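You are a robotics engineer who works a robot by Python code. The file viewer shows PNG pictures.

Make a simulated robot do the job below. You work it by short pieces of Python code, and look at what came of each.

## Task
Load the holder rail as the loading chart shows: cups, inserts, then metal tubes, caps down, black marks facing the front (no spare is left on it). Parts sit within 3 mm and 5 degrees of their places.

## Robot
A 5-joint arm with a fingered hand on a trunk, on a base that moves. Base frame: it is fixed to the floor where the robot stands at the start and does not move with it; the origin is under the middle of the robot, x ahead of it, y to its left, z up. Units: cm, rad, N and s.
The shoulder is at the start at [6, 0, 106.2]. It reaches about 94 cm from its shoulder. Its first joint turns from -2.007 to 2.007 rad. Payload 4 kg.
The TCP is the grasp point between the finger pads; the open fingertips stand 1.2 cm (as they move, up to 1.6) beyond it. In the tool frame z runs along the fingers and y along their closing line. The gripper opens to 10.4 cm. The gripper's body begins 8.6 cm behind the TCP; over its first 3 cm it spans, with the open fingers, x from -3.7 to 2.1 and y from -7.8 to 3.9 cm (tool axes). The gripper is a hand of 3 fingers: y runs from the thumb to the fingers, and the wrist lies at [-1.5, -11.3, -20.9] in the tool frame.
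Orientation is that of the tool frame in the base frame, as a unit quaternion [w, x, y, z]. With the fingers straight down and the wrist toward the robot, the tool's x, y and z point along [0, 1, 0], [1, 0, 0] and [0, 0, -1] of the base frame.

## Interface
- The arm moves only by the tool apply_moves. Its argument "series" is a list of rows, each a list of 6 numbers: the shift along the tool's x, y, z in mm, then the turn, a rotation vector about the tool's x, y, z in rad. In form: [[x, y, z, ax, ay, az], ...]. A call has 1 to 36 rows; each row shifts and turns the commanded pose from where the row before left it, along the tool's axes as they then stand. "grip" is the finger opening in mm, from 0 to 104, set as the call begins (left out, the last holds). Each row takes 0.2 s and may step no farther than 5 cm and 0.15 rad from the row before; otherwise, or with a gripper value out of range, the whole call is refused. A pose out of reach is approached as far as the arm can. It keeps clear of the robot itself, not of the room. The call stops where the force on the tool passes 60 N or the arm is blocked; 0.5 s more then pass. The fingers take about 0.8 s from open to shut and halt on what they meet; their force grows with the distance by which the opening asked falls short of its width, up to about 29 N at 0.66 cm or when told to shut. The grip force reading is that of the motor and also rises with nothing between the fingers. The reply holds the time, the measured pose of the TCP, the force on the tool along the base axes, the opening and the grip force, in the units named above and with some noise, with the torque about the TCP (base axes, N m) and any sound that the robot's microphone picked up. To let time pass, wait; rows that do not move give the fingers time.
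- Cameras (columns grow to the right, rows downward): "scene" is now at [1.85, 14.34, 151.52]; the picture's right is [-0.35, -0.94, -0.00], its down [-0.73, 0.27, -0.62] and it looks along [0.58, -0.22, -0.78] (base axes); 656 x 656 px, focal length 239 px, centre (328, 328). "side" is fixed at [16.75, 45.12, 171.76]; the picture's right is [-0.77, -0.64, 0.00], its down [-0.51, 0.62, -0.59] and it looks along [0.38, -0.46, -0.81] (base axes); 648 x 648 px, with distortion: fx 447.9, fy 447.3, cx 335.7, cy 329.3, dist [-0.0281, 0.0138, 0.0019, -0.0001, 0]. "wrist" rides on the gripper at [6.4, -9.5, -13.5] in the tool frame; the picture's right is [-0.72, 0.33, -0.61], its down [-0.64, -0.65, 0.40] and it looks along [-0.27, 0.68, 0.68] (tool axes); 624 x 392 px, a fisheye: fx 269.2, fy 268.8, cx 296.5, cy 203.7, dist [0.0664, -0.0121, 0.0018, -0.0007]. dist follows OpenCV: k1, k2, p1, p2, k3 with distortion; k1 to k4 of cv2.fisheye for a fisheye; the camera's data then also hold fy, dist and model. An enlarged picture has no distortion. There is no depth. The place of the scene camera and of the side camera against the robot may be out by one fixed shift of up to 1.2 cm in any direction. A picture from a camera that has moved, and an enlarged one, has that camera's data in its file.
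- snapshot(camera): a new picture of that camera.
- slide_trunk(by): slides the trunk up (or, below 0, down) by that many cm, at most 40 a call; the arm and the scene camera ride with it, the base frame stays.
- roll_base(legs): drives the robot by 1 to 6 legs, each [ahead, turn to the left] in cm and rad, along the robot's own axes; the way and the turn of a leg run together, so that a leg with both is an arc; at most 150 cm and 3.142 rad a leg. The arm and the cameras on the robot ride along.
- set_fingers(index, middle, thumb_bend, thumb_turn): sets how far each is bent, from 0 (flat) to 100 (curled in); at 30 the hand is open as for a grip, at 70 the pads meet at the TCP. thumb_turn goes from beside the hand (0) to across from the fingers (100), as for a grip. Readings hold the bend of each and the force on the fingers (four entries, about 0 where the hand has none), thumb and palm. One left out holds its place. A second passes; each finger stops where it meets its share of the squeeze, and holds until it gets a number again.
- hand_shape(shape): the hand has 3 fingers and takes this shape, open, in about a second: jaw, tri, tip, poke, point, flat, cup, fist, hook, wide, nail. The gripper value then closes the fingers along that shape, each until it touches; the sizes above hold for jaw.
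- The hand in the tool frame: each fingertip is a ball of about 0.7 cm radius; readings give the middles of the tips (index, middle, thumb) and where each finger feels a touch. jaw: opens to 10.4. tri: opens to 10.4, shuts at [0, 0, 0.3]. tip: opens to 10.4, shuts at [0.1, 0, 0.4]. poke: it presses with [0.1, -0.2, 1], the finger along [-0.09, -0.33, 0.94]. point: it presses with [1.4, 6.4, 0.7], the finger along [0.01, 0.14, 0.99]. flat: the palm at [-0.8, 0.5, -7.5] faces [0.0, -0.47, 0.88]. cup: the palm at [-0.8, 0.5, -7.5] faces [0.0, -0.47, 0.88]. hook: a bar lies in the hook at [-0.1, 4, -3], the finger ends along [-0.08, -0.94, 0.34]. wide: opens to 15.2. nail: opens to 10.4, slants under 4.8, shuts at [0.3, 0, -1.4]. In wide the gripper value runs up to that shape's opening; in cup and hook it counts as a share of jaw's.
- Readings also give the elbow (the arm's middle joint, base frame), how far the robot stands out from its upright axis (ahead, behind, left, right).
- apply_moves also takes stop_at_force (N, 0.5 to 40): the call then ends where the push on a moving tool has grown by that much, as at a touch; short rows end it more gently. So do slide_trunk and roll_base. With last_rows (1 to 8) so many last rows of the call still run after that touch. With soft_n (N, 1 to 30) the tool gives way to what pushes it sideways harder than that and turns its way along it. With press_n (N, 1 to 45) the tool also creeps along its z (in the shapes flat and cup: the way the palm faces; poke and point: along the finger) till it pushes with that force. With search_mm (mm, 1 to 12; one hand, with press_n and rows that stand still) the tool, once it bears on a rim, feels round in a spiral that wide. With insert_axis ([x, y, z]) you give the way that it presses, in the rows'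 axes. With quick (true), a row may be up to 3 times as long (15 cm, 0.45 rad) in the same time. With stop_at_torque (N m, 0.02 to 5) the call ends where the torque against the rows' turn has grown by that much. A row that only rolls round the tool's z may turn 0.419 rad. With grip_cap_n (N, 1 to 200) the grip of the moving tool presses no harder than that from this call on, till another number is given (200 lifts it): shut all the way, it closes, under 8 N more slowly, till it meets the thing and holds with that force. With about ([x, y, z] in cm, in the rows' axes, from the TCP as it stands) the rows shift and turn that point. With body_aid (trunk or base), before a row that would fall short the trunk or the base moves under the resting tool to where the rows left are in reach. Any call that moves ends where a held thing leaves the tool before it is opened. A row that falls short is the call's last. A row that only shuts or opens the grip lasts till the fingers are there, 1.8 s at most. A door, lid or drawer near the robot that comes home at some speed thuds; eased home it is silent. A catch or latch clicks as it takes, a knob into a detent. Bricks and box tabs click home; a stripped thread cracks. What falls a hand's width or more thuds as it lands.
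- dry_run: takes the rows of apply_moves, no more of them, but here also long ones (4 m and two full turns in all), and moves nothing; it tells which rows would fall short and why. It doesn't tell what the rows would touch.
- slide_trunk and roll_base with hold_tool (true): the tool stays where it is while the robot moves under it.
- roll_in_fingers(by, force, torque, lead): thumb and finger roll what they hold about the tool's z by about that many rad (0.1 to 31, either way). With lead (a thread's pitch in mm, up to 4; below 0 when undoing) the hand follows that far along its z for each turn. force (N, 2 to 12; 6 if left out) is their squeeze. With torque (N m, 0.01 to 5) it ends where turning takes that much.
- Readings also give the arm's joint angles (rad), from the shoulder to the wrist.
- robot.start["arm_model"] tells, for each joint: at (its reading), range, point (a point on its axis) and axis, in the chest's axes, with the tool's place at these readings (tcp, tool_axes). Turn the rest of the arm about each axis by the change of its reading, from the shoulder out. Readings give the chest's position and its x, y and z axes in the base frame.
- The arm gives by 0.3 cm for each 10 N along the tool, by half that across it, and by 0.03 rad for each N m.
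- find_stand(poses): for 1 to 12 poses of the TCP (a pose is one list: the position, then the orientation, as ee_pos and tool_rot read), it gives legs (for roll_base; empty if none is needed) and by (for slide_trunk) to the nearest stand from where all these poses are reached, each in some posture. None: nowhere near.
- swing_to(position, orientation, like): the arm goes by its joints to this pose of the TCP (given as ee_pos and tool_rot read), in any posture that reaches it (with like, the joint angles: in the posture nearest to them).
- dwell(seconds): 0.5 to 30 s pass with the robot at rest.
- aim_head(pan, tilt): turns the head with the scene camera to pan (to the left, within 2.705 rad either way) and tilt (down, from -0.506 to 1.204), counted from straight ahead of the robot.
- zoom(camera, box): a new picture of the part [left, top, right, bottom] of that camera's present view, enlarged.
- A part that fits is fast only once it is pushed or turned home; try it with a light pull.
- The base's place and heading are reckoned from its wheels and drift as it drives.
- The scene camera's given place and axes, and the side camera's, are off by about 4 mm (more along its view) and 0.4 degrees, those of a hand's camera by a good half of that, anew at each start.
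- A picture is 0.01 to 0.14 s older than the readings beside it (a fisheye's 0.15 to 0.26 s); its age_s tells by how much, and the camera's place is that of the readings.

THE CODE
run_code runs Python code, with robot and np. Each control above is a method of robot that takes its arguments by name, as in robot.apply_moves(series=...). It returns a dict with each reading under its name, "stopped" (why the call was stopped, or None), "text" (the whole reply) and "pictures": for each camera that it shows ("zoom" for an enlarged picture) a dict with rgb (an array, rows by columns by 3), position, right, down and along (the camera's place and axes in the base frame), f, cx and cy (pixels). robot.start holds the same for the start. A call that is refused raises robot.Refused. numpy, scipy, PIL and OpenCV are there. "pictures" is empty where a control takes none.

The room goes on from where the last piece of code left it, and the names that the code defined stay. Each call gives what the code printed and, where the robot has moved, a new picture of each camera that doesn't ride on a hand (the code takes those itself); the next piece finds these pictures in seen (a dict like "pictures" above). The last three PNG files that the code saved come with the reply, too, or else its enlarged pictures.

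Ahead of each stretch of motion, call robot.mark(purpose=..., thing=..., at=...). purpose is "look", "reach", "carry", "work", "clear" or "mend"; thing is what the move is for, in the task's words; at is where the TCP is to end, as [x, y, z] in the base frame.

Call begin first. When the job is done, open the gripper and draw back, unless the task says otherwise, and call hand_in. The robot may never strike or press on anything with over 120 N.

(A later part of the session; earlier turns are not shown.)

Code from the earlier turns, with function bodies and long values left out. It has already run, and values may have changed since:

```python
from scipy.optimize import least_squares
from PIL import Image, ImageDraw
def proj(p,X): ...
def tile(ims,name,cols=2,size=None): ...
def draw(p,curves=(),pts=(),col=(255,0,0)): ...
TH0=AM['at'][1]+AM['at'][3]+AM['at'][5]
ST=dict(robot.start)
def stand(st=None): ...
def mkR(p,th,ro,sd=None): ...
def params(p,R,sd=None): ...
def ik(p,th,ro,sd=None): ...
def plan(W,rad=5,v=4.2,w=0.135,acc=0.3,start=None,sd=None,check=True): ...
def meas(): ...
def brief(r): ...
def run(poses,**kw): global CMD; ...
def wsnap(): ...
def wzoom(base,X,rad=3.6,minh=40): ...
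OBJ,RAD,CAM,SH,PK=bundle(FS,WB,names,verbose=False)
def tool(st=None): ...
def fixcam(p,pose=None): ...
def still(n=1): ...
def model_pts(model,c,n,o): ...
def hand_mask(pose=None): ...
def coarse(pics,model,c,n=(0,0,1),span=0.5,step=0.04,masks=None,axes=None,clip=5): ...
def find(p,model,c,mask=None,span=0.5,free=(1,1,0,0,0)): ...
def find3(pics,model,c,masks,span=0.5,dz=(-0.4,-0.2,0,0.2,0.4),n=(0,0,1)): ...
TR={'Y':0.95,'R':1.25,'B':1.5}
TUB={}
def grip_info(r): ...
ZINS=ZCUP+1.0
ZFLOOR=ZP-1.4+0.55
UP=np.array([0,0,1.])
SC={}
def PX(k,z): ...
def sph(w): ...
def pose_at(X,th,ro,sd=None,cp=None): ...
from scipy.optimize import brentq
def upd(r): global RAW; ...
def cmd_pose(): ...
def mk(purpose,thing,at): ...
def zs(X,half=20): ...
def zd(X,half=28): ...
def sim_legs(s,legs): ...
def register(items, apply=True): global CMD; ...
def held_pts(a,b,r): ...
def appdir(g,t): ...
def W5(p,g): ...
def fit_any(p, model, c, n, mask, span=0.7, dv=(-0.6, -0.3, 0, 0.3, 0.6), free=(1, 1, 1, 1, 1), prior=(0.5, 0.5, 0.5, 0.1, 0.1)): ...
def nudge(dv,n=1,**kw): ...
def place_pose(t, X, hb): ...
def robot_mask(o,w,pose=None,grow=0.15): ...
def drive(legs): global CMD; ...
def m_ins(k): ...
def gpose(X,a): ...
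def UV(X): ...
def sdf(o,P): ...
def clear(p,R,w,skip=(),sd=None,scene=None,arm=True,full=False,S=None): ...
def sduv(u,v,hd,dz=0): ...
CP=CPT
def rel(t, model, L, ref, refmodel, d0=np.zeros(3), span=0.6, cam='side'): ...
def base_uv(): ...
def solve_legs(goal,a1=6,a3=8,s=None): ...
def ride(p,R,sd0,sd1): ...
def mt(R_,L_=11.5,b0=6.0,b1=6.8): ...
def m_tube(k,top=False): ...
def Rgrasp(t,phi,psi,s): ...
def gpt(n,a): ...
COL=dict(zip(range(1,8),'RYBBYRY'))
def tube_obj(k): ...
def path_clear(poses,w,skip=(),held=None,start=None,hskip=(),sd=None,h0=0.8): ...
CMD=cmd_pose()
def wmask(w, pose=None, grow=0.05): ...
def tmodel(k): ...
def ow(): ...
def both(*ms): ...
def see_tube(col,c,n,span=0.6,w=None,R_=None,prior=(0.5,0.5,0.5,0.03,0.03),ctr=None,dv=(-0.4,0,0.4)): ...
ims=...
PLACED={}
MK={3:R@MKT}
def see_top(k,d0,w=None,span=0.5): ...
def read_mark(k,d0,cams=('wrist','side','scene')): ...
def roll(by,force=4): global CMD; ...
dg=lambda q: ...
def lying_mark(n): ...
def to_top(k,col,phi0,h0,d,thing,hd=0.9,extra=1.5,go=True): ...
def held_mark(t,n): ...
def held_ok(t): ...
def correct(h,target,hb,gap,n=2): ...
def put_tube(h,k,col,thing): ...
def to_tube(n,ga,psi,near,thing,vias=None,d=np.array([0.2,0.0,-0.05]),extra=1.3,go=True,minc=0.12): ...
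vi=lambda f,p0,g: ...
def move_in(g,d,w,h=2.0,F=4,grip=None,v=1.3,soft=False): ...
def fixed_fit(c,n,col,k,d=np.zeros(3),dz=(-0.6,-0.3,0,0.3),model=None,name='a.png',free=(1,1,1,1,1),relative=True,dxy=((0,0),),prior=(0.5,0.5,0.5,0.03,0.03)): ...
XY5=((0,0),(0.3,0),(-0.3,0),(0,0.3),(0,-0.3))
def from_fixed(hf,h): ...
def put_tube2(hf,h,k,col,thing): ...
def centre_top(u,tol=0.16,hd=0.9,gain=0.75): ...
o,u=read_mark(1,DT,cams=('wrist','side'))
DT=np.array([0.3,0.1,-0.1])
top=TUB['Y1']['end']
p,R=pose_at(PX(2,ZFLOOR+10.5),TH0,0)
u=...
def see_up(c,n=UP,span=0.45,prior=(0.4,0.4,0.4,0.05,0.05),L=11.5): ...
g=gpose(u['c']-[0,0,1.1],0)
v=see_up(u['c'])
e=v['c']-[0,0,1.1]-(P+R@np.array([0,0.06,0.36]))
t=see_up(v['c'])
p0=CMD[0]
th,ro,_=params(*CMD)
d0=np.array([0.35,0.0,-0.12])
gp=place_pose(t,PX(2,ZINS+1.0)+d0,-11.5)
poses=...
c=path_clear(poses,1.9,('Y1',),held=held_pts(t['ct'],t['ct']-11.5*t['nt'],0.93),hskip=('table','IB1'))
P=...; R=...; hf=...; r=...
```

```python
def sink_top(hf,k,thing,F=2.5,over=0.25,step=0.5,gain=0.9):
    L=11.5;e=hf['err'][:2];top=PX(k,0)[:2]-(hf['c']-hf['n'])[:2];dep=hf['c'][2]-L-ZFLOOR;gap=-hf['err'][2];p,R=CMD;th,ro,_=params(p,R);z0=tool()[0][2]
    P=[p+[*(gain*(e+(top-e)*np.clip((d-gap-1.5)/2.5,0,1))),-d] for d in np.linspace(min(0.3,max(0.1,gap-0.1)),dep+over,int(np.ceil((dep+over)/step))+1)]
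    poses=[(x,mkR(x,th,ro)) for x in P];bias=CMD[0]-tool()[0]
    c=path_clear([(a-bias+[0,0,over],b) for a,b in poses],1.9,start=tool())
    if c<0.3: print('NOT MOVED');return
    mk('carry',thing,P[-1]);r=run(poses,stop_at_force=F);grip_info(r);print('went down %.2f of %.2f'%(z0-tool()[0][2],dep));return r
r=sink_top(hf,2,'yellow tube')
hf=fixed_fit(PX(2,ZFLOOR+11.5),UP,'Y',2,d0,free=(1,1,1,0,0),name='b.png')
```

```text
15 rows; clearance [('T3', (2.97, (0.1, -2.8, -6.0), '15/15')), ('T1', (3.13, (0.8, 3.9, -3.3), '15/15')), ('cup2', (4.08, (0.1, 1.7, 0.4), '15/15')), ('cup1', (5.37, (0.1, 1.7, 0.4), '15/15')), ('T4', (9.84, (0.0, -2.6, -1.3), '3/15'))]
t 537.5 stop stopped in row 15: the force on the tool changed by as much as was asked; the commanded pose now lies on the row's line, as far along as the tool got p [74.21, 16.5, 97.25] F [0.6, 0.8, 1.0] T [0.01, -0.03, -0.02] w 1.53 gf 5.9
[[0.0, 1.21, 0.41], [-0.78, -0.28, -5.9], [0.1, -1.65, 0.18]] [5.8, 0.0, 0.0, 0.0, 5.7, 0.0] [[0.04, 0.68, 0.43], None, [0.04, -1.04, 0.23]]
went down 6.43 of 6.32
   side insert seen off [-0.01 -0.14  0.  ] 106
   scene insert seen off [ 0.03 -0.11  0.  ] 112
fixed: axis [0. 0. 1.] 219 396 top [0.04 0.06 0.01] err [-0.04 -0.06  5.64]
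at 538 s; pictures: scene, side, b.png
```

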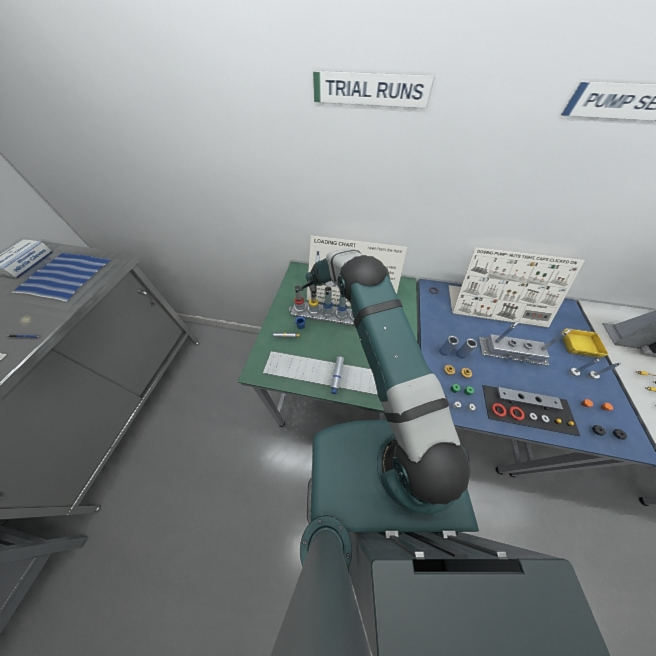

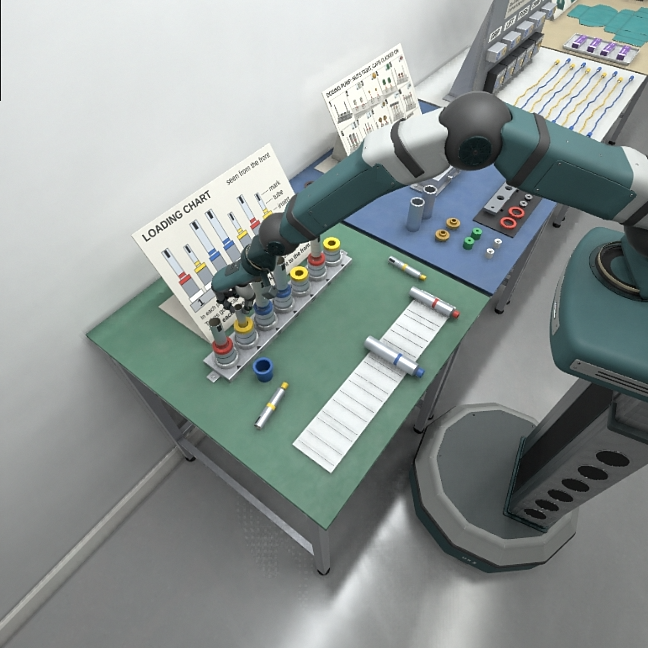

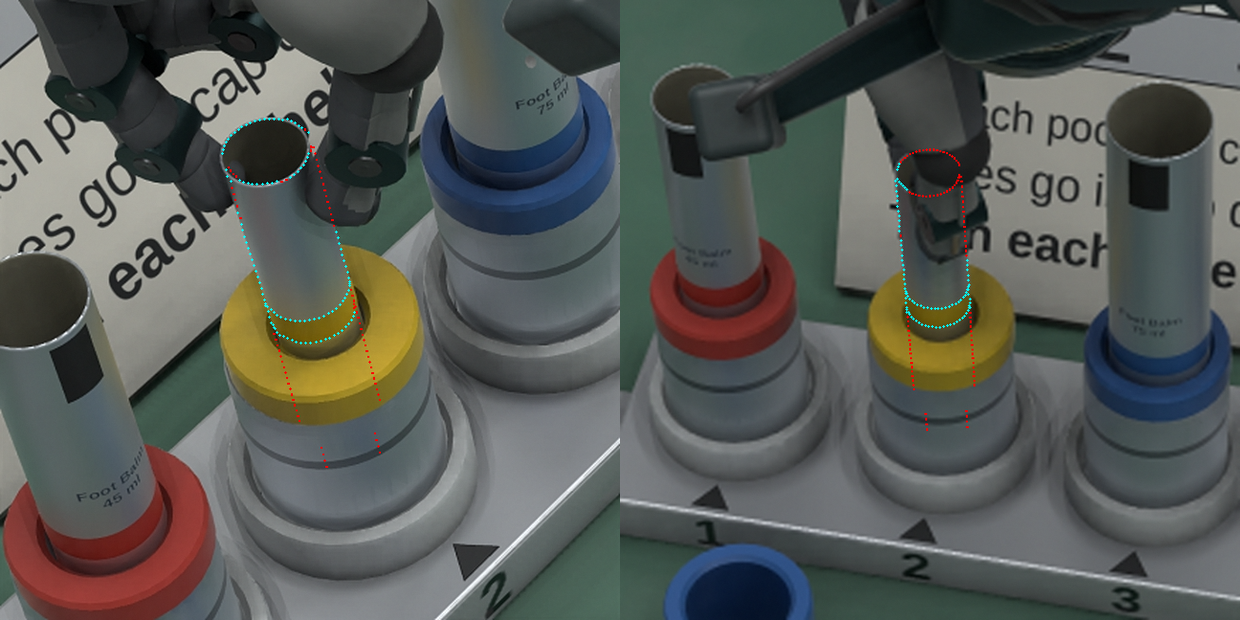

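```python
PLACED[2]='Y';SC['T2']=tube_obj(2);DT=np.array([0.35,-0.05,0.1])
mk('work','yellow tube',CMD[0])
r=roll(np.radians(160)/1.85)
o,u=read_mark(2,DT,cams=('wrist','side'));print(o)
```

```text
Traceback (most recent call last):
  File "code261", line 4, in <module>
    r=roll(np.radians(160)/1.85)
  File "code229", line 5, in roll
    r=upd(robot.roll_in_fingers(by=float(by),force=force));print('t',r['clock'],'asked %.2f'%by,'rolled',r.get('fingers rolled'),'strokes',r.get('strokes'),'stop',r['stopped'],'F',r['mean force'],'w',r['grip_width']);CMD=cmd_pose() or meas();grip_info(r);return r
                                                                                                                                                                                    ~^^^^^^^^^^^^^^
KeyError: 'mean force'
at 544 s; pictures: scene, side
```

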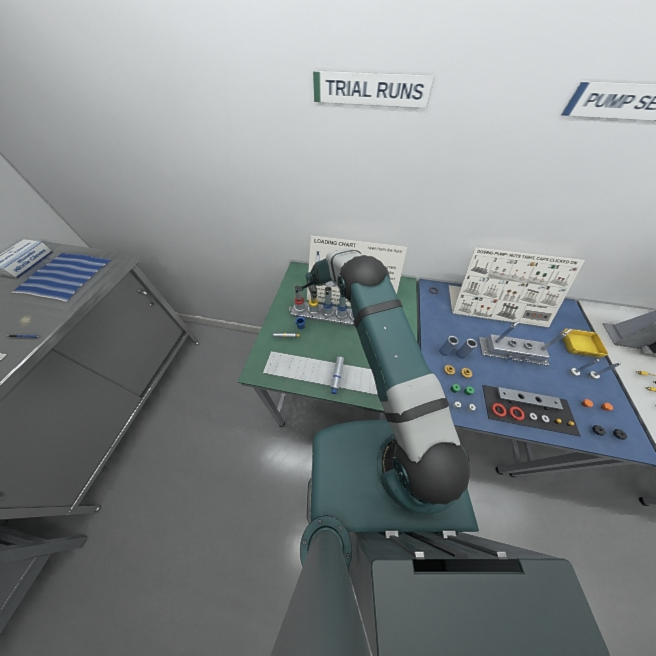

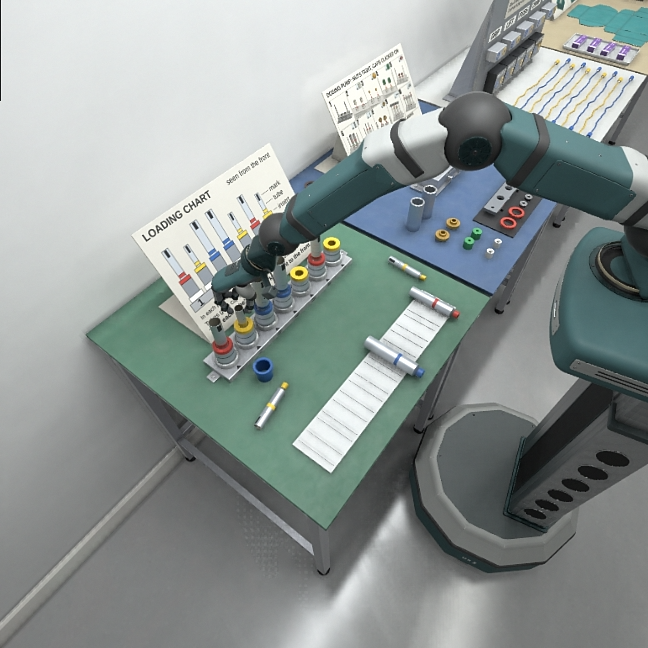

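```python
def roll(by,force=4):
    global CMD
    r=upd(robot.roll_in_fingers(by=float(by),force=force));CMD=cmd_pose() or meas();print('t',r['clock'],'asked %.2f'%by,'rolled',r.get('fingers rolled'),'strokes',r.get('strokes'),'stop',r['stopped'],'F',r.get('contact_force'),'w',r['grip_width']);grip_info(r);return r
CMD=cmd_pose() or meas();print(ST['fingers rolled'],ST['strokes'],ST['stopped'],ST['fingertips'],ST['grip_width'],ST['finger forces'])
o,u=read_mark(2,DT,cams=('wrist','side'));print(o)
```

```text
1.536 3 None [[0.56, 1.74, 0.34], [-0.84, -0.19, -5.14], [-0.41, -1.94, 0.32]] 2.46 [0.0, 0.1, 0.0, 0.0, 0.0, 0.1]
top [0.09 0.17 0.05] [-0.01  0.03  1.  ] 109 142 in tool [ 0.26 -0.21 -0.96]
   (odd width 38.3)wrist edges 20.6 None width None off front 39.8
   side [-0.09 -0.   -0.1 ] 78 88
side edges 54.7 None width None off front 42.5
{'wrist': 39.8, 'side': 42.5}
at 544 s; pictures: scene, side, a.png, b.png
```

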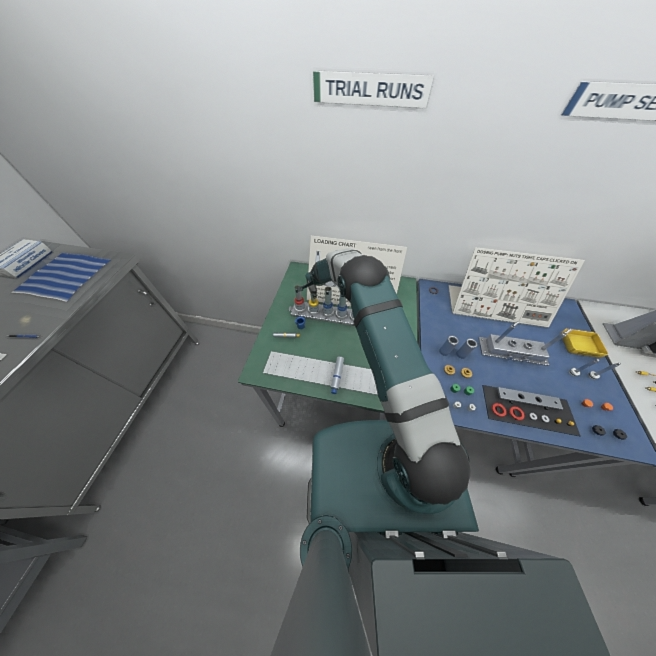

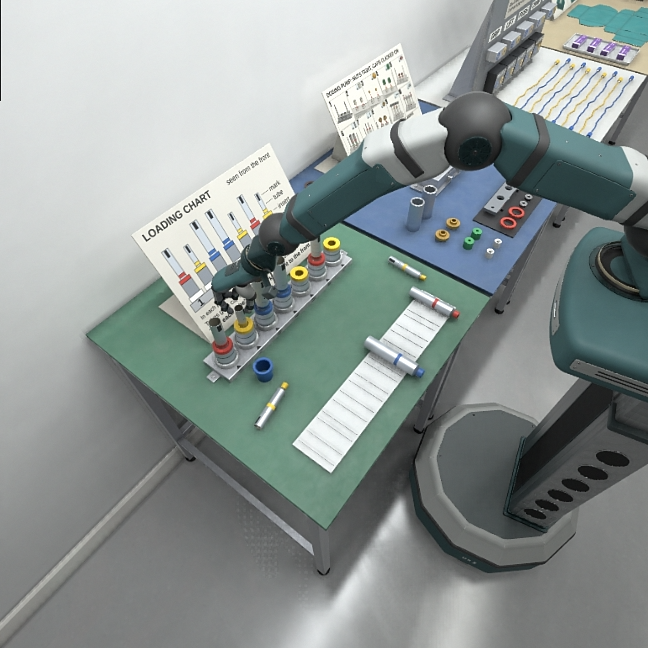

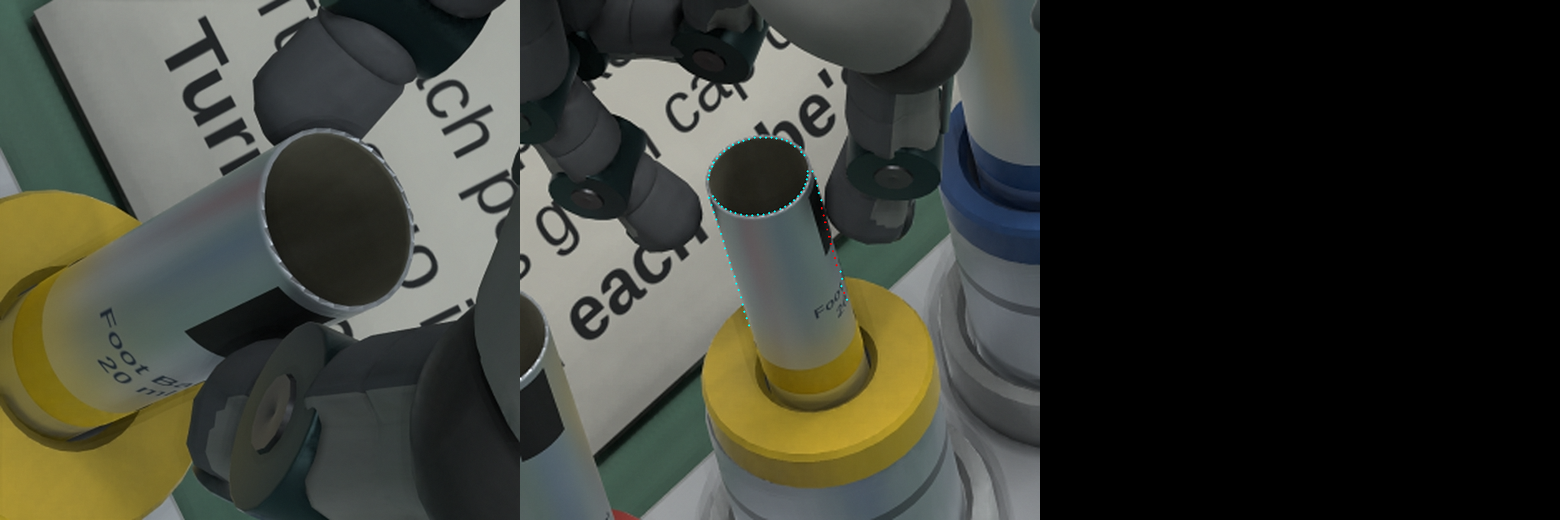

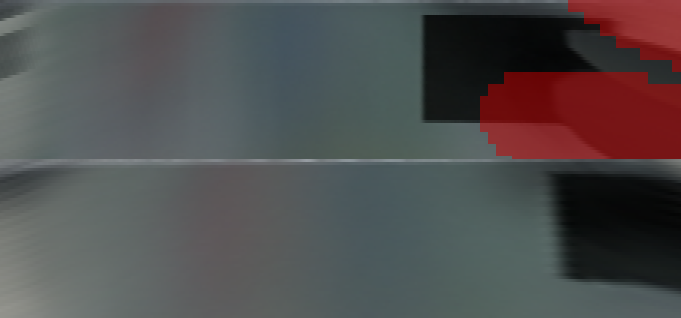

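```python
r=roll(np.radians(40.5)/1.72)
o,u=read_mark(2,DT,cams=('wrist','side'));print(o)
```

```text
t 551.6 asked 0.41 rolled 0.454 strokes 2 stop None F [0.7, 0.5, -0.2] w 1.88
[[0.69, 1.81, 0.32], [-0.81, -0.26, -4.65], [-0.55, -1.74, 0.35]] [0.0, 0.1, 0.1, 0.0, 0.0, 0.0] None
top [0.25 0.22 0.08] [-0.    0.03  1.  ] 108 142 in tool [ 0.21 -0.06 -0.98]
wrist edges -21.4 23.7 width 45.1 off front -1.8
   side [ 0.03  0.08 -0.02] 80 88
side edges 11.1 57.8 width 46.6 off front -0.4
{'wrist': -1.8, 'side': -0.4}
at 552 s; pictures: scene, side, a.png, b.png
```

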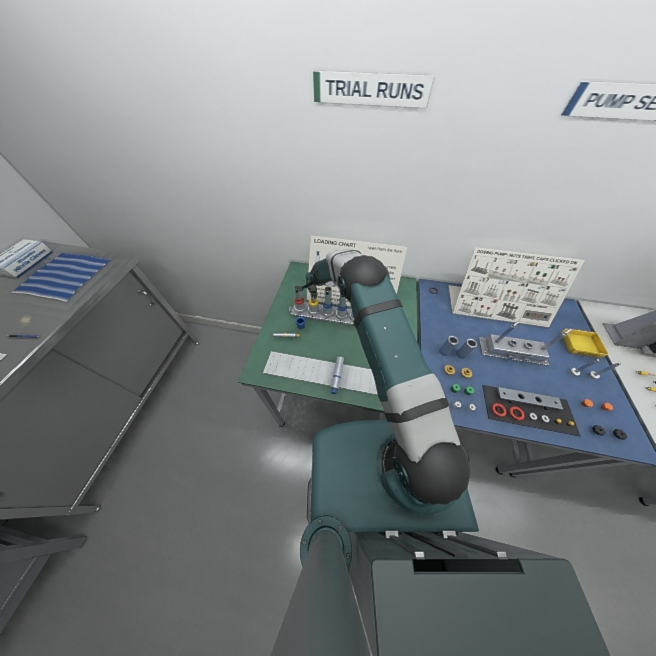

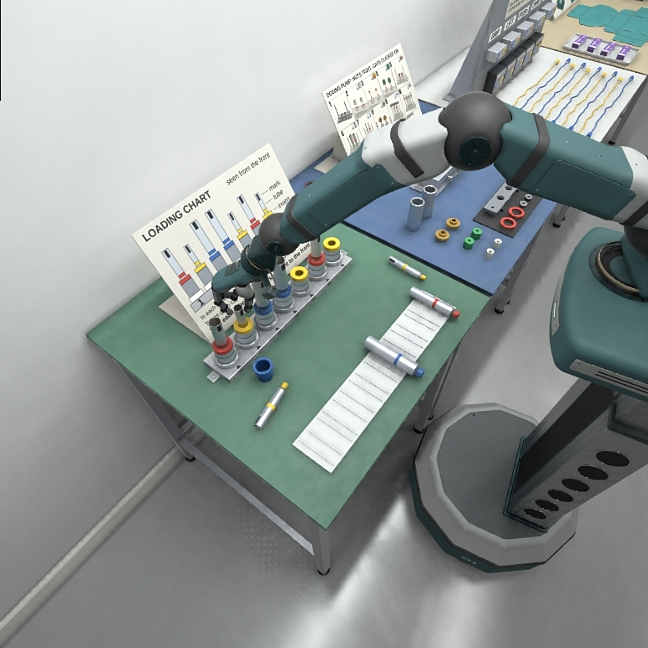

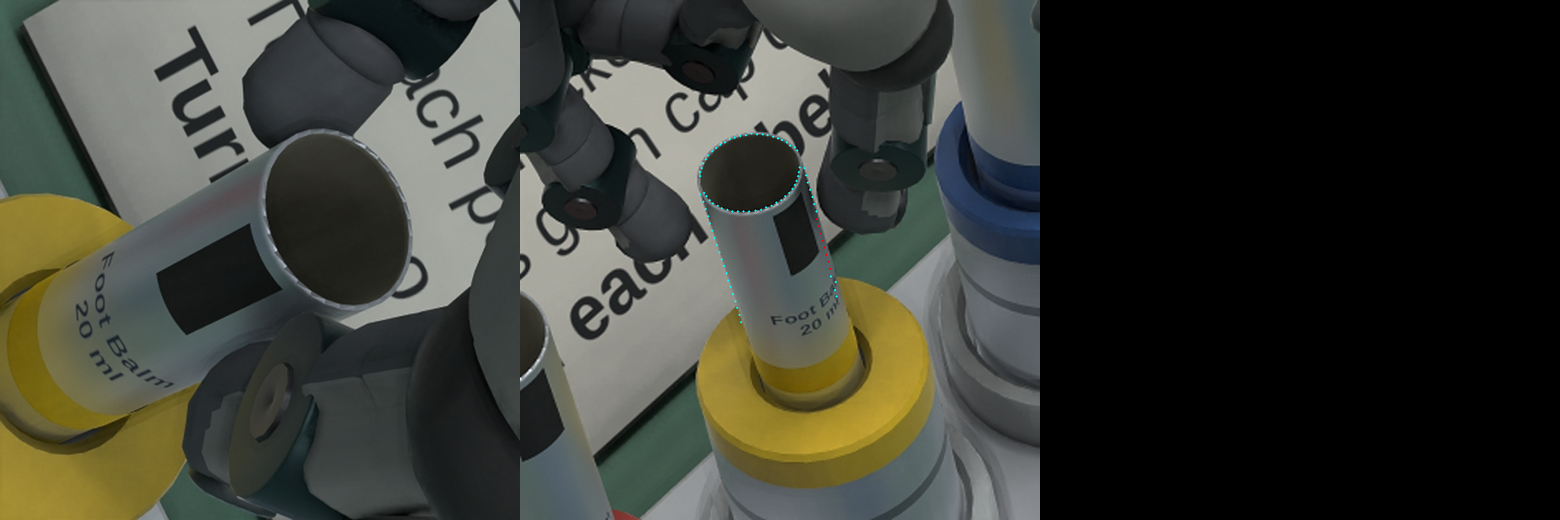

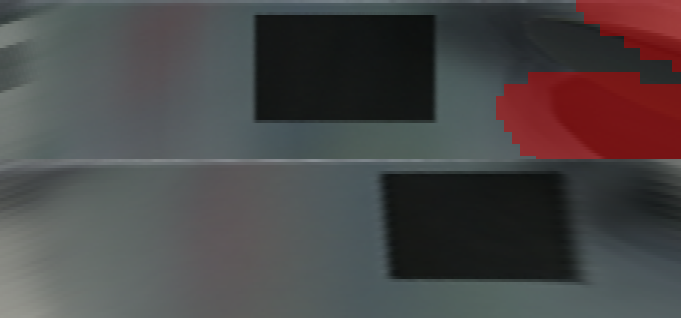

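```python
MK[2]=-1.2
def tgrasp(X,t,psi,s=-1,near=20,sd=None):
    t=np.array([t[0],t[1],0.]);sd=sd or stand();out=[]
    f=lambda phi:params(X-Rgrasp(t,phi,psi,s)@CP,Rgrasp(t,phi,psi,s),sd)[2]
    g=np.arange(-70,71,5.0);v=[f(x) for x in g]
    for i in range(len(g)-1):
        if v[i]*v[i+1]<0:
            phi=brentq(f,g[i],g[i+1]);R=Rgrasp(t,phi,psi,s);p=X-R@CP;th,ro,_=params(p,R,sd)
            out.append(dict(phi=phi,p=p,R=R,th=th,ro=ro,q=ik(p,th,ro,sd),d=appdir(dict(R=R),t)))
    return min(out,key=lambda o:abs(o['phi']-near))
def self_gap(g,n):
    S=sph(2*TR[n[0]]);m=S[:,2]<-1.8;return round(float((sdf(SC[n],g['p']+S[m,:3]@g['R'].T)-S[m,3]).min()),2)
print([tuple(x.round(2)) for x in sph(1.9) if abs(x[0]+1)<0.3 and -5.5<x[2]<-2 and abs(x[1])<2.2])
for b in [(3,15,0),(3,20,0),(3,23,0),(3,26,0),(3,26,-30),(3,30,-30),(3,34,-45)]:
    for dz in (12,):
        sd=sduv(*b,dz);o=[]
        for ga in (10.3,6.9):
            for psi in (0,-3):
                g=tgrasp(gpt('Y3',ga),TUB['Y3']['t'],psi,near=-35,sd=sd);o.append('ga%.0f psi%d phi%.0f el%s gap%.2f'%(ga,psi,g['phi'],None if g['q'] is None else round(np.degrees(g['q'][3])),self_gap(g,'Y3')))
        g2=tgrasp(gpt('Y2',10.3),TUB['Y2']['t'],0,near=10,sd=sd)
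        p7=[dg(ik(pose_at(PX(7,z),TH0,0,sd)[0],TH0,0,sd)) for z in(96.6,103.5)]
        print(b,dz,' | '.join(o),'Y2 phi%.0f'%g2['phi'],'P7',p7)
```

```text
[(-1.15, 1.83, -3.08, 0.82), (-1.1, 1.37, -3.03, 0.82), (-1.05, 0.91, -2.99, 0.82), (-1.0, 0.45, -2.95, 0.82), (-1.0, 0.45, -2.95, 0.8), (-0.96, 0.2, -3.32, 0.8), (-0.92, -0.04, -3.7, 0.8), (-0.88, -0.28, -4.07, 0.8), (-0.84, -0.53, -4.44, 0.8)]
(3, 15, 0) 12 ga10 psi0 phi-48 el91 gap-0.25 | ga10 psi-3 phi-44 el90 gap-0.09 | ga7 psi0 phi-43 el96 gap-0.04 | ga7 psi-3 phi-41 el95 gap0.11 Y2 phi3 P7 [array([57., 66., 21.,  0.]), array([51., 65., 27.,  0.])]
(3, 20, 0) 12 ga10 psi0 phi-43 el80 gap0.01 | ga10 psi-3 phi-40 el78 gap0.15 | ga7 psi0 phi-39 el86 gap0.19 | ga7 psi-3 phi-36 el84 gap0.31 Y2 phi7 P7 [array([62., 55., 26.,  0.]), array([57., 53., 33.,  0.])]
(3, 23, 0) 12 ga10 psi0 phi-40 el73 gap0.13 | ga10 psi-3 phi-37 el70 gap0.27 | ga7 psi0 phi-37 el78 gap0.29 | ga7 psi-3 phi-34 el76 gap0.41 Y2 phi10 P7 [array([67., 45., 31.,  0.]), array([62., 43., 37.,  0.])]
(3, 26, 0) 12 ga10 psi0 phi-38 el64 gap0.24 | ga10 psi-3 phi-35 el61 gap0.36 | ga7 psi0 phi-35 el70 gap0.38 | ga7 psi-3 phi-33 el67 gap0.49 Y2 phi12 P7 [array([74., 32., 37.,  0.]), array([70., 28., 45.,  0.])]
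(3, 26, -30) 12 ga10 psi0 phi-41 el71 gap0.09 | ga10 psi-3 phi-38 el69 gap0.23 | ga7 psi0 phi-38 el77 gap0.25 | ga7 psi-3 phi-35 el75 gap0.37 Y2 phi10 P7 [array([69., 41., 32.,  0.]), array([64., 39., 39.,  0.])]
(3, 30, -30) 12 ga10 psi0 phi-38 el59 gap0.24 | ga10 psi-3 phi-35 el56 gap0.36 | ga7 psi0 phi-35 el66 gap0.38 | ga7 psi-3 phi-33 el63 gap0.49 Y2 phi13 P7 [None, None]
(3, 34, -45) 12 ga10 psi0 phi-37 el46 gap0.28 | ga10 psi-3 phi-35 el41 gap0.40 | ga7 psi0 phi-34 el54 gap0.41 | ga7 psi-3 phi-32 el50 gap0.52 Y2 phi16 P7 [None, None]
at 552 s; pictures: none, as the robot has not moved
```

```python
s0=base_uv();goal=np.array([2.4,22.0,0.0])
legs=solve_legs(goal,a1=0,a3=8);P=sim_legs(s0,legs);print(np.round(legs,2),P[39::40],[np.hypot(P[:,0]-a,P[:,1]-b).min().round(1) for a,b in((36.5,27),(36.5,-37.2))])
sd1=stand();az=sd1[1]+np.radians(0);pf=sd1[0]+[46.5*np.cos(az),46.5*np.sin(az),0];pf[2]=98;p0=CMD[0];th,ro,_=params(*CMD)
poses=plan([[*(p0+[0,0,3.5]),th,ro],[*(p0+[-9,-5,5.5]),th,ro],[*pf,TH0,0]],v=4.2,rad=3);c=path_clear(poses,3.4)
o=[]
for u_,v_,h_ in P[::3]:
    sd=sduv(u_,v_,np.degrees(h_),22);p,R=ride(*poses[-1],sd1,sd);o.append(clear(p,R,3.4,sd=sd)[:2])
print(sorted(o)[:2],UV(p))
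if c>0.1 and sorted(o)[0][0]>4:
    mk('clear','yellow tube',pf);r=run(poses,grip=33)
    mk('reach','yellow tube',gpt('Y2',10.3));r=drive(legs);print(base_uv())
```

```text
[[ 0.    1.5 ]
 [46.18  0.  ]
 [ 8.   -1.7 ]] [[  3.64 -29.11   1.7 ]
 [ -2.27  16.69   1.7 ]
 [  2.4   22.    -0.  ]] [34.5, 33.8]
12 rows; clearance [('T2', (0.42, (0.0, -2.4, 0.3), '1/38')), ('T3', (3.17, (0.0, -3.2, -1.3), '1/38')), ('T1', (3.22, (0.6, 3.9, -2.3), '1/38')), ('cup2', (4.87, (0.1, 2.4, 0.4), '1/38')), ('T4', (6.03, (-1.3, 3.2, -3.2), '21/38')), ('T6', (9.51, (0.8, 4.3, -3.5), '36/38'))]
[(9.89, 'B3'), (10.43, 'T6')] [54.31 26.44 98.2 ]
t 554.5 stop None p [61.91, -12.38, 98.08] F [0.6, 0.7, 0.2] T [0.0, -0.01, 0.0] w 2.81 gf 0.1
t 561.5 stop stopped in leg 1: the robot was blocked (the scanner: something stands in the base's way); the commanded pose is now the measured one p [27.33, 21.23, 98.15] F [-0.6, -0.9, 0.2] T [0.04, 0.01, 0.01] w 2.81 gf 0.0
chest [  5.1 -28.9 128. ] 1.197
[  3.63 -29.12   1.15]
at 562 s; pictures: scene, side
```

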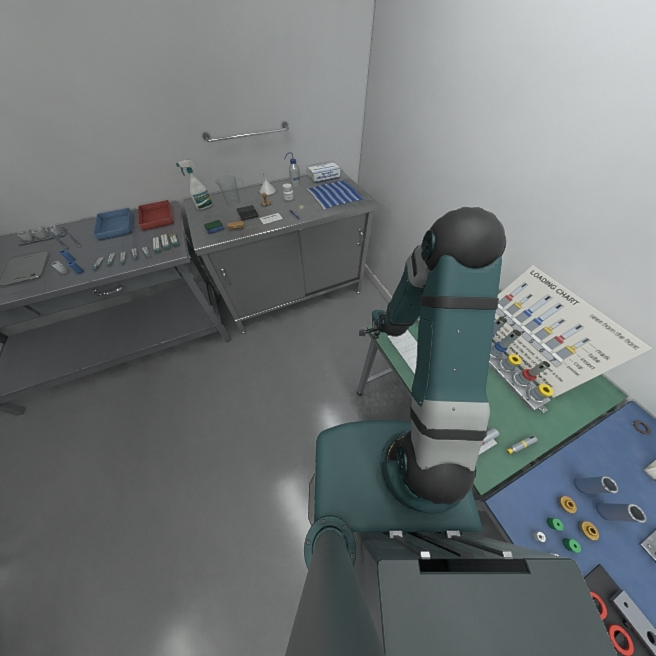

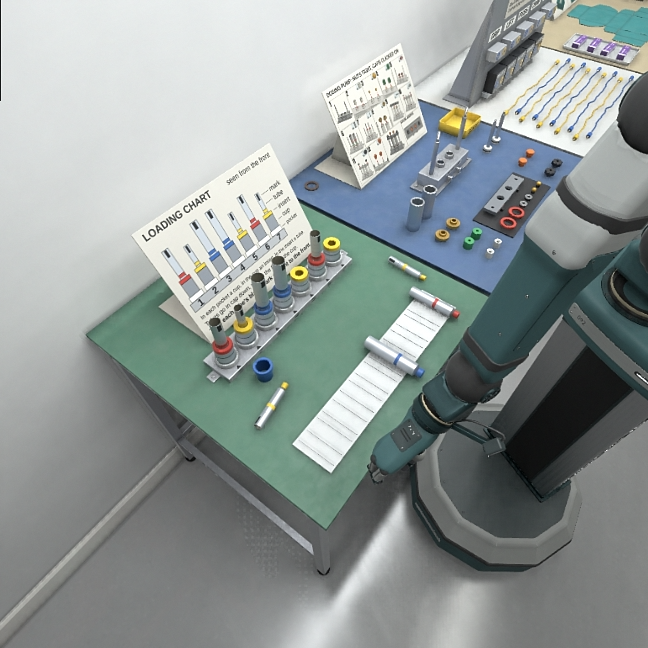

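```python
print(ST['stands out'],ST.get('text','')[:200])
s0=base_uv()
def wheel_gap(P):
    o=[]
    for a,b in((36.5,27),(36.5,-37.2),(36.5,-43)):
        d=np.array([a,b])-P[:,:2];c,s=np.cos(P[:,2]),np.sin(P[:,2]);x=d[:,0]*c+d[:,1]*s;y=-d[:,0]*s+d[:,1]*c
        w=np.hypot(np.maximum(np.abs(x)-8,0),np.maximum(np.abs(y)-32.6,0));o.append(np.minimum(w,np.hypot(x,y)-29.6))
    return np.min(o,0)
print('now',wheel_gap(s0[None]))
def fl(x): return [(-11,0),(-3,x[0]),(x[1],0),(8,-s0[2]-x[0])]
x=least_squares(lambda x:sim_legs(s0,fl(x))[-1,:2]-[2.4,22],[0.45,55]).x;legs=fl(x);P=sim_legs(s0,legs);print(np.round(legs,2),P[39::40]);print(wheel_gap(P)[::8].round(1))
```

```text
[57.4, 28.6, 32.6, 32.6] clock: 561.5
ee_pos: [27.33, 21.23, 98.15]
tool_rot: [0.002, 0.161, 0.987, 0.001]
contact_force: [-0.6, -0.9, 0.2]
ft_torque: [0.04, 0.01, 0.01]
grip_width: 2.81
grip_force: 0.0
shape: tip
bend: [57.0
now [0.69]
[[-11.     0.  ]
 [ -3.     0.44]
 [ 58.94   0.  ]
 [  8.    -1.59]] [[ -0.9  -39.15   1.15]
 [ -1.5  -42.06   1.59]
 [ -2.63  16.87   1.59]
 [  2.4   22.     0.  ]]
[ 0.7  0.9  2.9  3.1  3.6  4.8  4.2  4.8  4.5  5.1  5.4  5.6 13.9 20.6 13.5  6.9 10.1  9.1  7.8  6.3]
at 562 s; pictures: none, as the robot has not moved
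```

```python
def reg_scene(span=1.5,apply=True):
    its=[('c5',PX(5,ZINS),m_ins('Y')[:4]),('c7',PX(7,ZINS),m_ins('Y')[:4]),('IB1',OBJ['IB1'],m_ins('B')),('c2',PX(2,ZINS),[m_ins('Y')[0],m_ins('Y')[3]]),('c1',PX(1,ZINS),[m_ins('R')[0],m_ins('R')[3]]),('c6',PX(6,ZINS),[m_ins('R')[0],m_ins('R')[3]])]
    it=[];ims=[]
    for n,X,m in its:
        if n[0]=='c' and int(n[1]) in PLACED: m=[m[0],m[-1]]
        q=zs(X-[0,0,1],14)
        if robot_mask(q['position'],ow())(X[None])[0]: continue
        u=find(q,m,X,span=span);print(n,u['c']-X,u['good'],u['tot']);ims+=u['ims']
        if u['good']>0.6*u['tot']: it.append((u['c'],X,1))
    tile(ims,'a.png',3,420)
    if len(it)>=2: register(it,apply)
    print(base_uv(),np.degrees(base_uv()[2]));return len(it)
n_=reg_scene(2.0)
```

```text
c5 [0.53 0.99 0.  ] 169 170
c7 [0.57 1.   0.  ] 169 170
c6 [0.48 0.86 0.  ] 71 85
shift [-0.53 -0.95] turn -0.0018 res [ 0.01  0.04  0.03  0.05 -0.04 -0.09]
[  3.03 -29.92   1.15] 65.6047574871314
at 562 s; pictures: a.png
```

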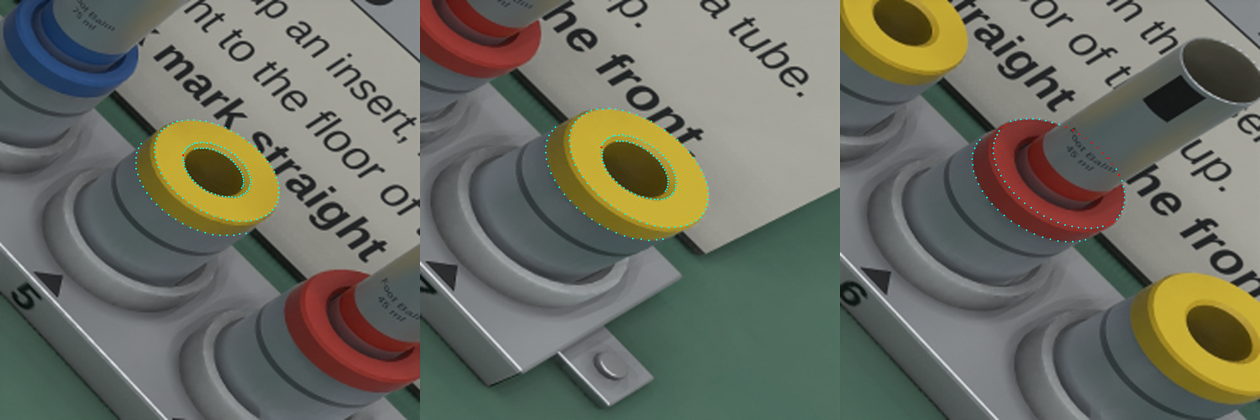

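```python
s0=np.array([3.3,-29.2,np.radians(65.1)])
def fl(x): return [(-12.5,0),(-3,x[0]),(x[1],0),(8,-s0[2]-x[0])]
x=least_squares(lambda x:sim_legs(s0,fl(x))[-1,:2]-[2.2,22],[0.45,55]).x;legs=fl(x);P=sim_legs(s0,legs);print(np.round(legs,2),P[39::40]);print(wheel_gap(P)[::8].round(1))
mk('reach','yellow tube',gpt('Y2',10.3));r=drive(legs);print(base_uv())
```

```text
[[-12.5    0.  ]
 [ -3.     0.44]
 [ 60.34   0.  ]
 [  8.    -1.58]] [[ -1.96 -40.54   1.14]
 [ -2.6  -43.45   1.58]
 [ -2.88  16.9    1.58]
 [  2.2   22.     0.  ]]
[ 0.9  1.8  3.3  3.6  5.   6.6  5.5  5.4  6.   6.   6.5  6.5 13.3 20.7 14.2  7.2 10.4  9.3  8.   6.5]
t 571.0 stop None p [55.66, 28.49, 98.29] F [-0.6, -0.3, 0.4] T [-0.02, 0.01, -0.02] w 2.81 gf 0.0
chest [  0.2  21.6 127.9] 0.054
[ 1.24 21.57  0.  ]
at 571 s; pictures: scene, side
```

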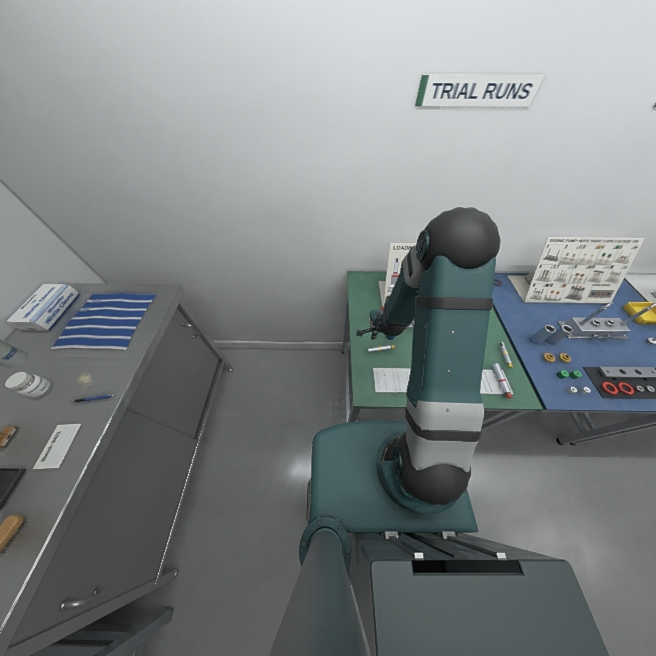

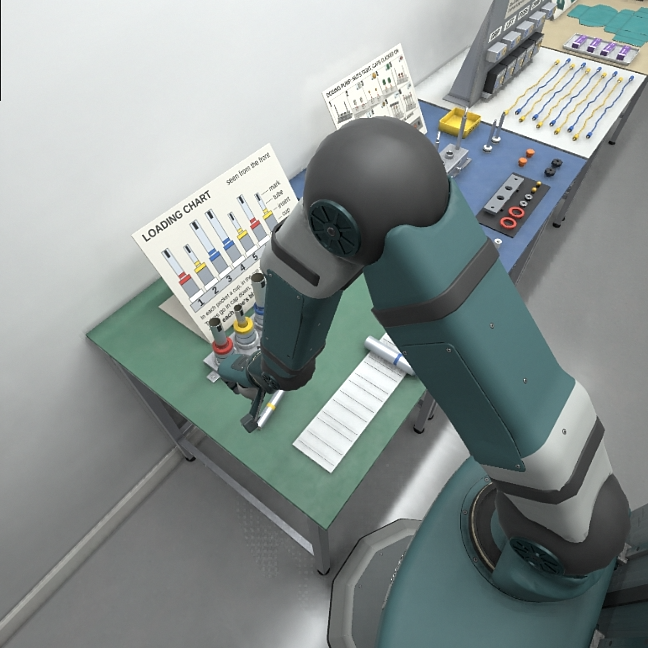

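```python
def reg_wrist(span=1.5,apply=True,ks=range(1,8),w=None):
    w=w or fixcam(wsnap());it=[];ims=[];dz=[]
    for n,X,m in [('IB1',OBJ['IB1'],m_ins('B'))]+[(k,PX(k,ZINS),m_ins(COL[k])[:4]) for k in ks]:
        if n in PLACED: m=[m[0],m[3],('sil',TR[COL[n]],1.5,4.5),('circ',TR[COL[n]],0.35,'near',0),('circ',TR[COL[n]],1.15,'near',0)]
        ms=both(hand_mask(),wmask(ow()));uv=proj(w,X)[0]
        if not(25<uv[0]<600 and 25<uv[1]<367) or ms(model_pts(m,X,UP,w['position'])[0]).mean()>0.5: continue
        q=fixcam(wzoom(w,X,4.6));u=find3([q],m,X,[ms],span=span,dz=(-0.3,0,0.3));print(n,u['c']-X,u['good'],u['tot']);ims+=u['ims']
        if u['good']>0.55*u['tot']: it.append((u['c'],np.array(X),1));dz.append(u['c'][2]-X[2])
    tile(ims,'a.png',3,420)
    if len(it)>=2: register(it,apply);print('dz',np.mean(dz))
    print(base_uv(),np.degrees(base_uv()[2]))
reg_wrist(2.0,apply=False)
ims=[]
for n in('Y3','R3','Y2'):
    T=TUB[n];q=zs(T['c'],20);ims.append(draw(q,[model_pts(m_tube(n[0]),T['end'],-T['t'],q['position'])[0]]))
tile(ims,'b.png',3,480)
```

```text
Traceback (most recent call last):
  File "code269", line 13, in <module>
    reg_wrist(2.0,apply=False)
    ~~~~~~~~~^^^^^^^^^^^^^^^^^
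  File "code269", line 10, in reg_wrist
    tile(ims,'a.png',3,420)
    ~~~~^^^^^^^^^^^^^^^^^^^
  File "code7", line 13, in tile
    w=max(i.width for i in ims);h=max(i.height for i in ims)
ValueError: max() iterable argument is empty
at 571 s; pictures: none, as the robot has not moved
```

```python
w=fixcam(wsnap());im=draw(w,[model_pts(m_ins('B'),OBJ['IB1'],UP,w['position'])[0],model_pts(m_tube('Y'),TUB['Y2']['end'],-TUB['Y2']['t'],w['position'])[0]]+[model_pts(m_ins('B')[:1],PX(k,ZINS),UP,w['position'])[0] for k in range(1,8)])
Image.fromarray(im).resize((1248,784)).save('a.png')
ims=[]
for n in('Y3','R3','Y2'):
    T=TUB[n];q=zs(T['c'],20);ims.append(draw(q,[model_pts(m_tube(n[0]),T['end'],-T['t'],q['position'])[0]]))
tile(ims,'b.png',3,480)
```

```text
at 571 s; pictures: a.png, b.png
```

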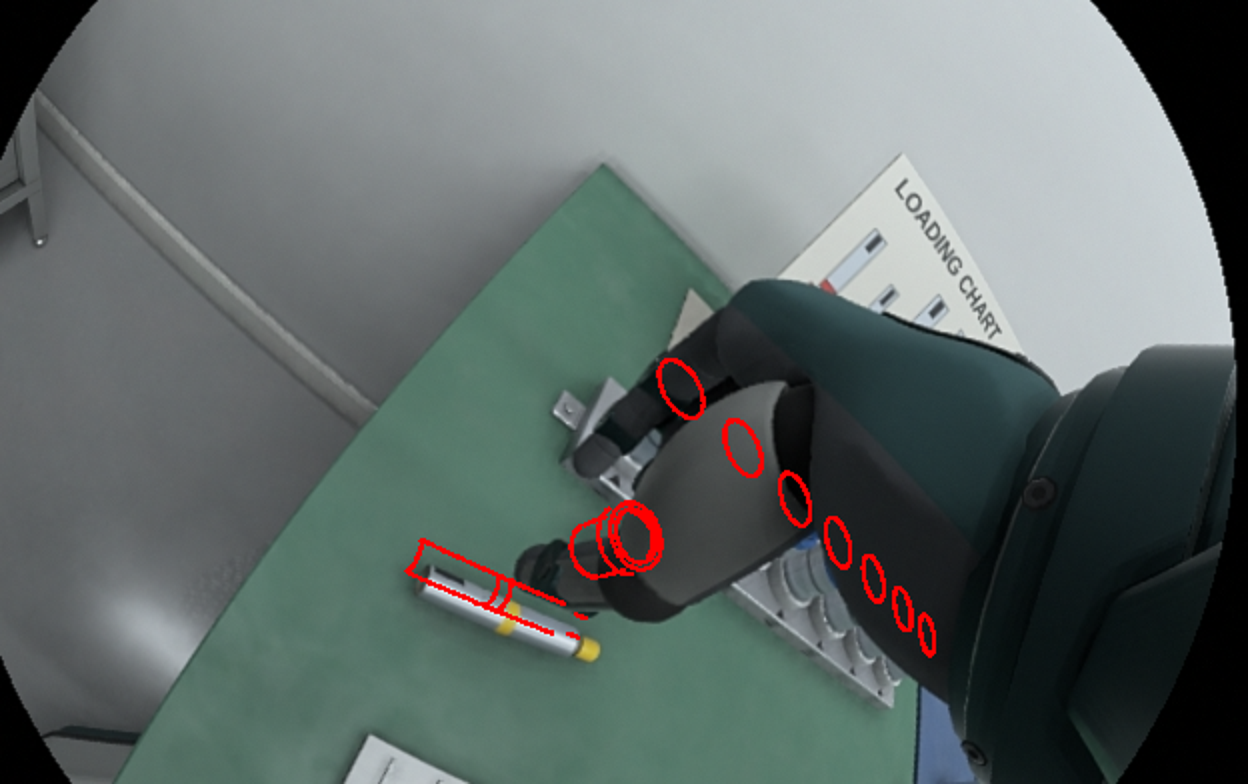

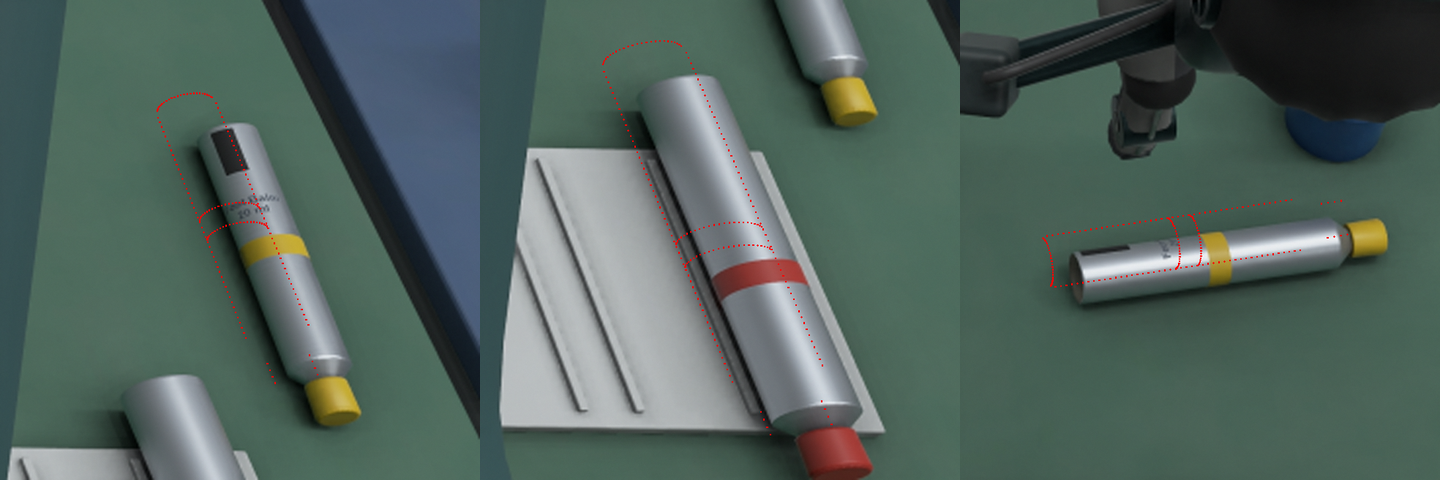

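```python
def reg_tubes(span):
    it=[];ims=[]
    for n in('Y3','R3','Y2'):
        T=TUB[n];q=zs(T['c'],22);m=tmodel(n[0]);m=[x for x in m if x[3]!='far'];E=(np.array([1.,0,0]),np.array([0,1.,0]))
        c=coarse(q,m,T['end'],-T['t'],span=span,step=0.06,axes=E);c=coarse(q,m,c,-T['t'],span=0.12,step=0.015,axes=E)
        print(n,c-T['end']);it.append((c+5*T['t'],T['end']+5*T['t'],1));ims.append(draw(q,[model_pts(m,c,-T['t'],q['position'])[0]]))
    tile(ims,'b.png',3,480);register(it,True);print(base_uv(),np.degrees(base_uv()[2]))
reg_tubes(2.6);reg_tubes(0.4)
T=TUB['Y2'];u=see_tube('Y',T['end'],-T['t'],span=0.8);print(u['c']-T['end'],u['n'].round(3),u['good'],u['tot']);Image.fromarray(u['ims'][0]).save('a.png')
```

```text
Y3 [-1.27 -0.99  0.  ]
R3 [-1.25 -0.72  0.  ]
Y2 [-0.66 -1.07  0.  ]
shift [1.06 0.93] turn 0.0121 res [ 0.03 -0.02 -0.03  0.12 -0.   -0.1 ]
[ 1.9  21.85  0.02] 0.9266850309850557
Y3 [0.03 0.04 0.  ]
R3 [-0.01  0.11  0.  ]
Y2 [-0.02 -0.1   0.  ]
shift [ 0.   -0.02] turn -0.0003 res [ 0.03  0.02 -0.01  0.1  -0.02 -0.12]
[ 1.9  21.85  0.02] 0.911699866026235
[-0.2  -0.1   0.08] [-0.22  0.98  0.  ] 176 198
at 571 s; pictures: b.png, a.png
```

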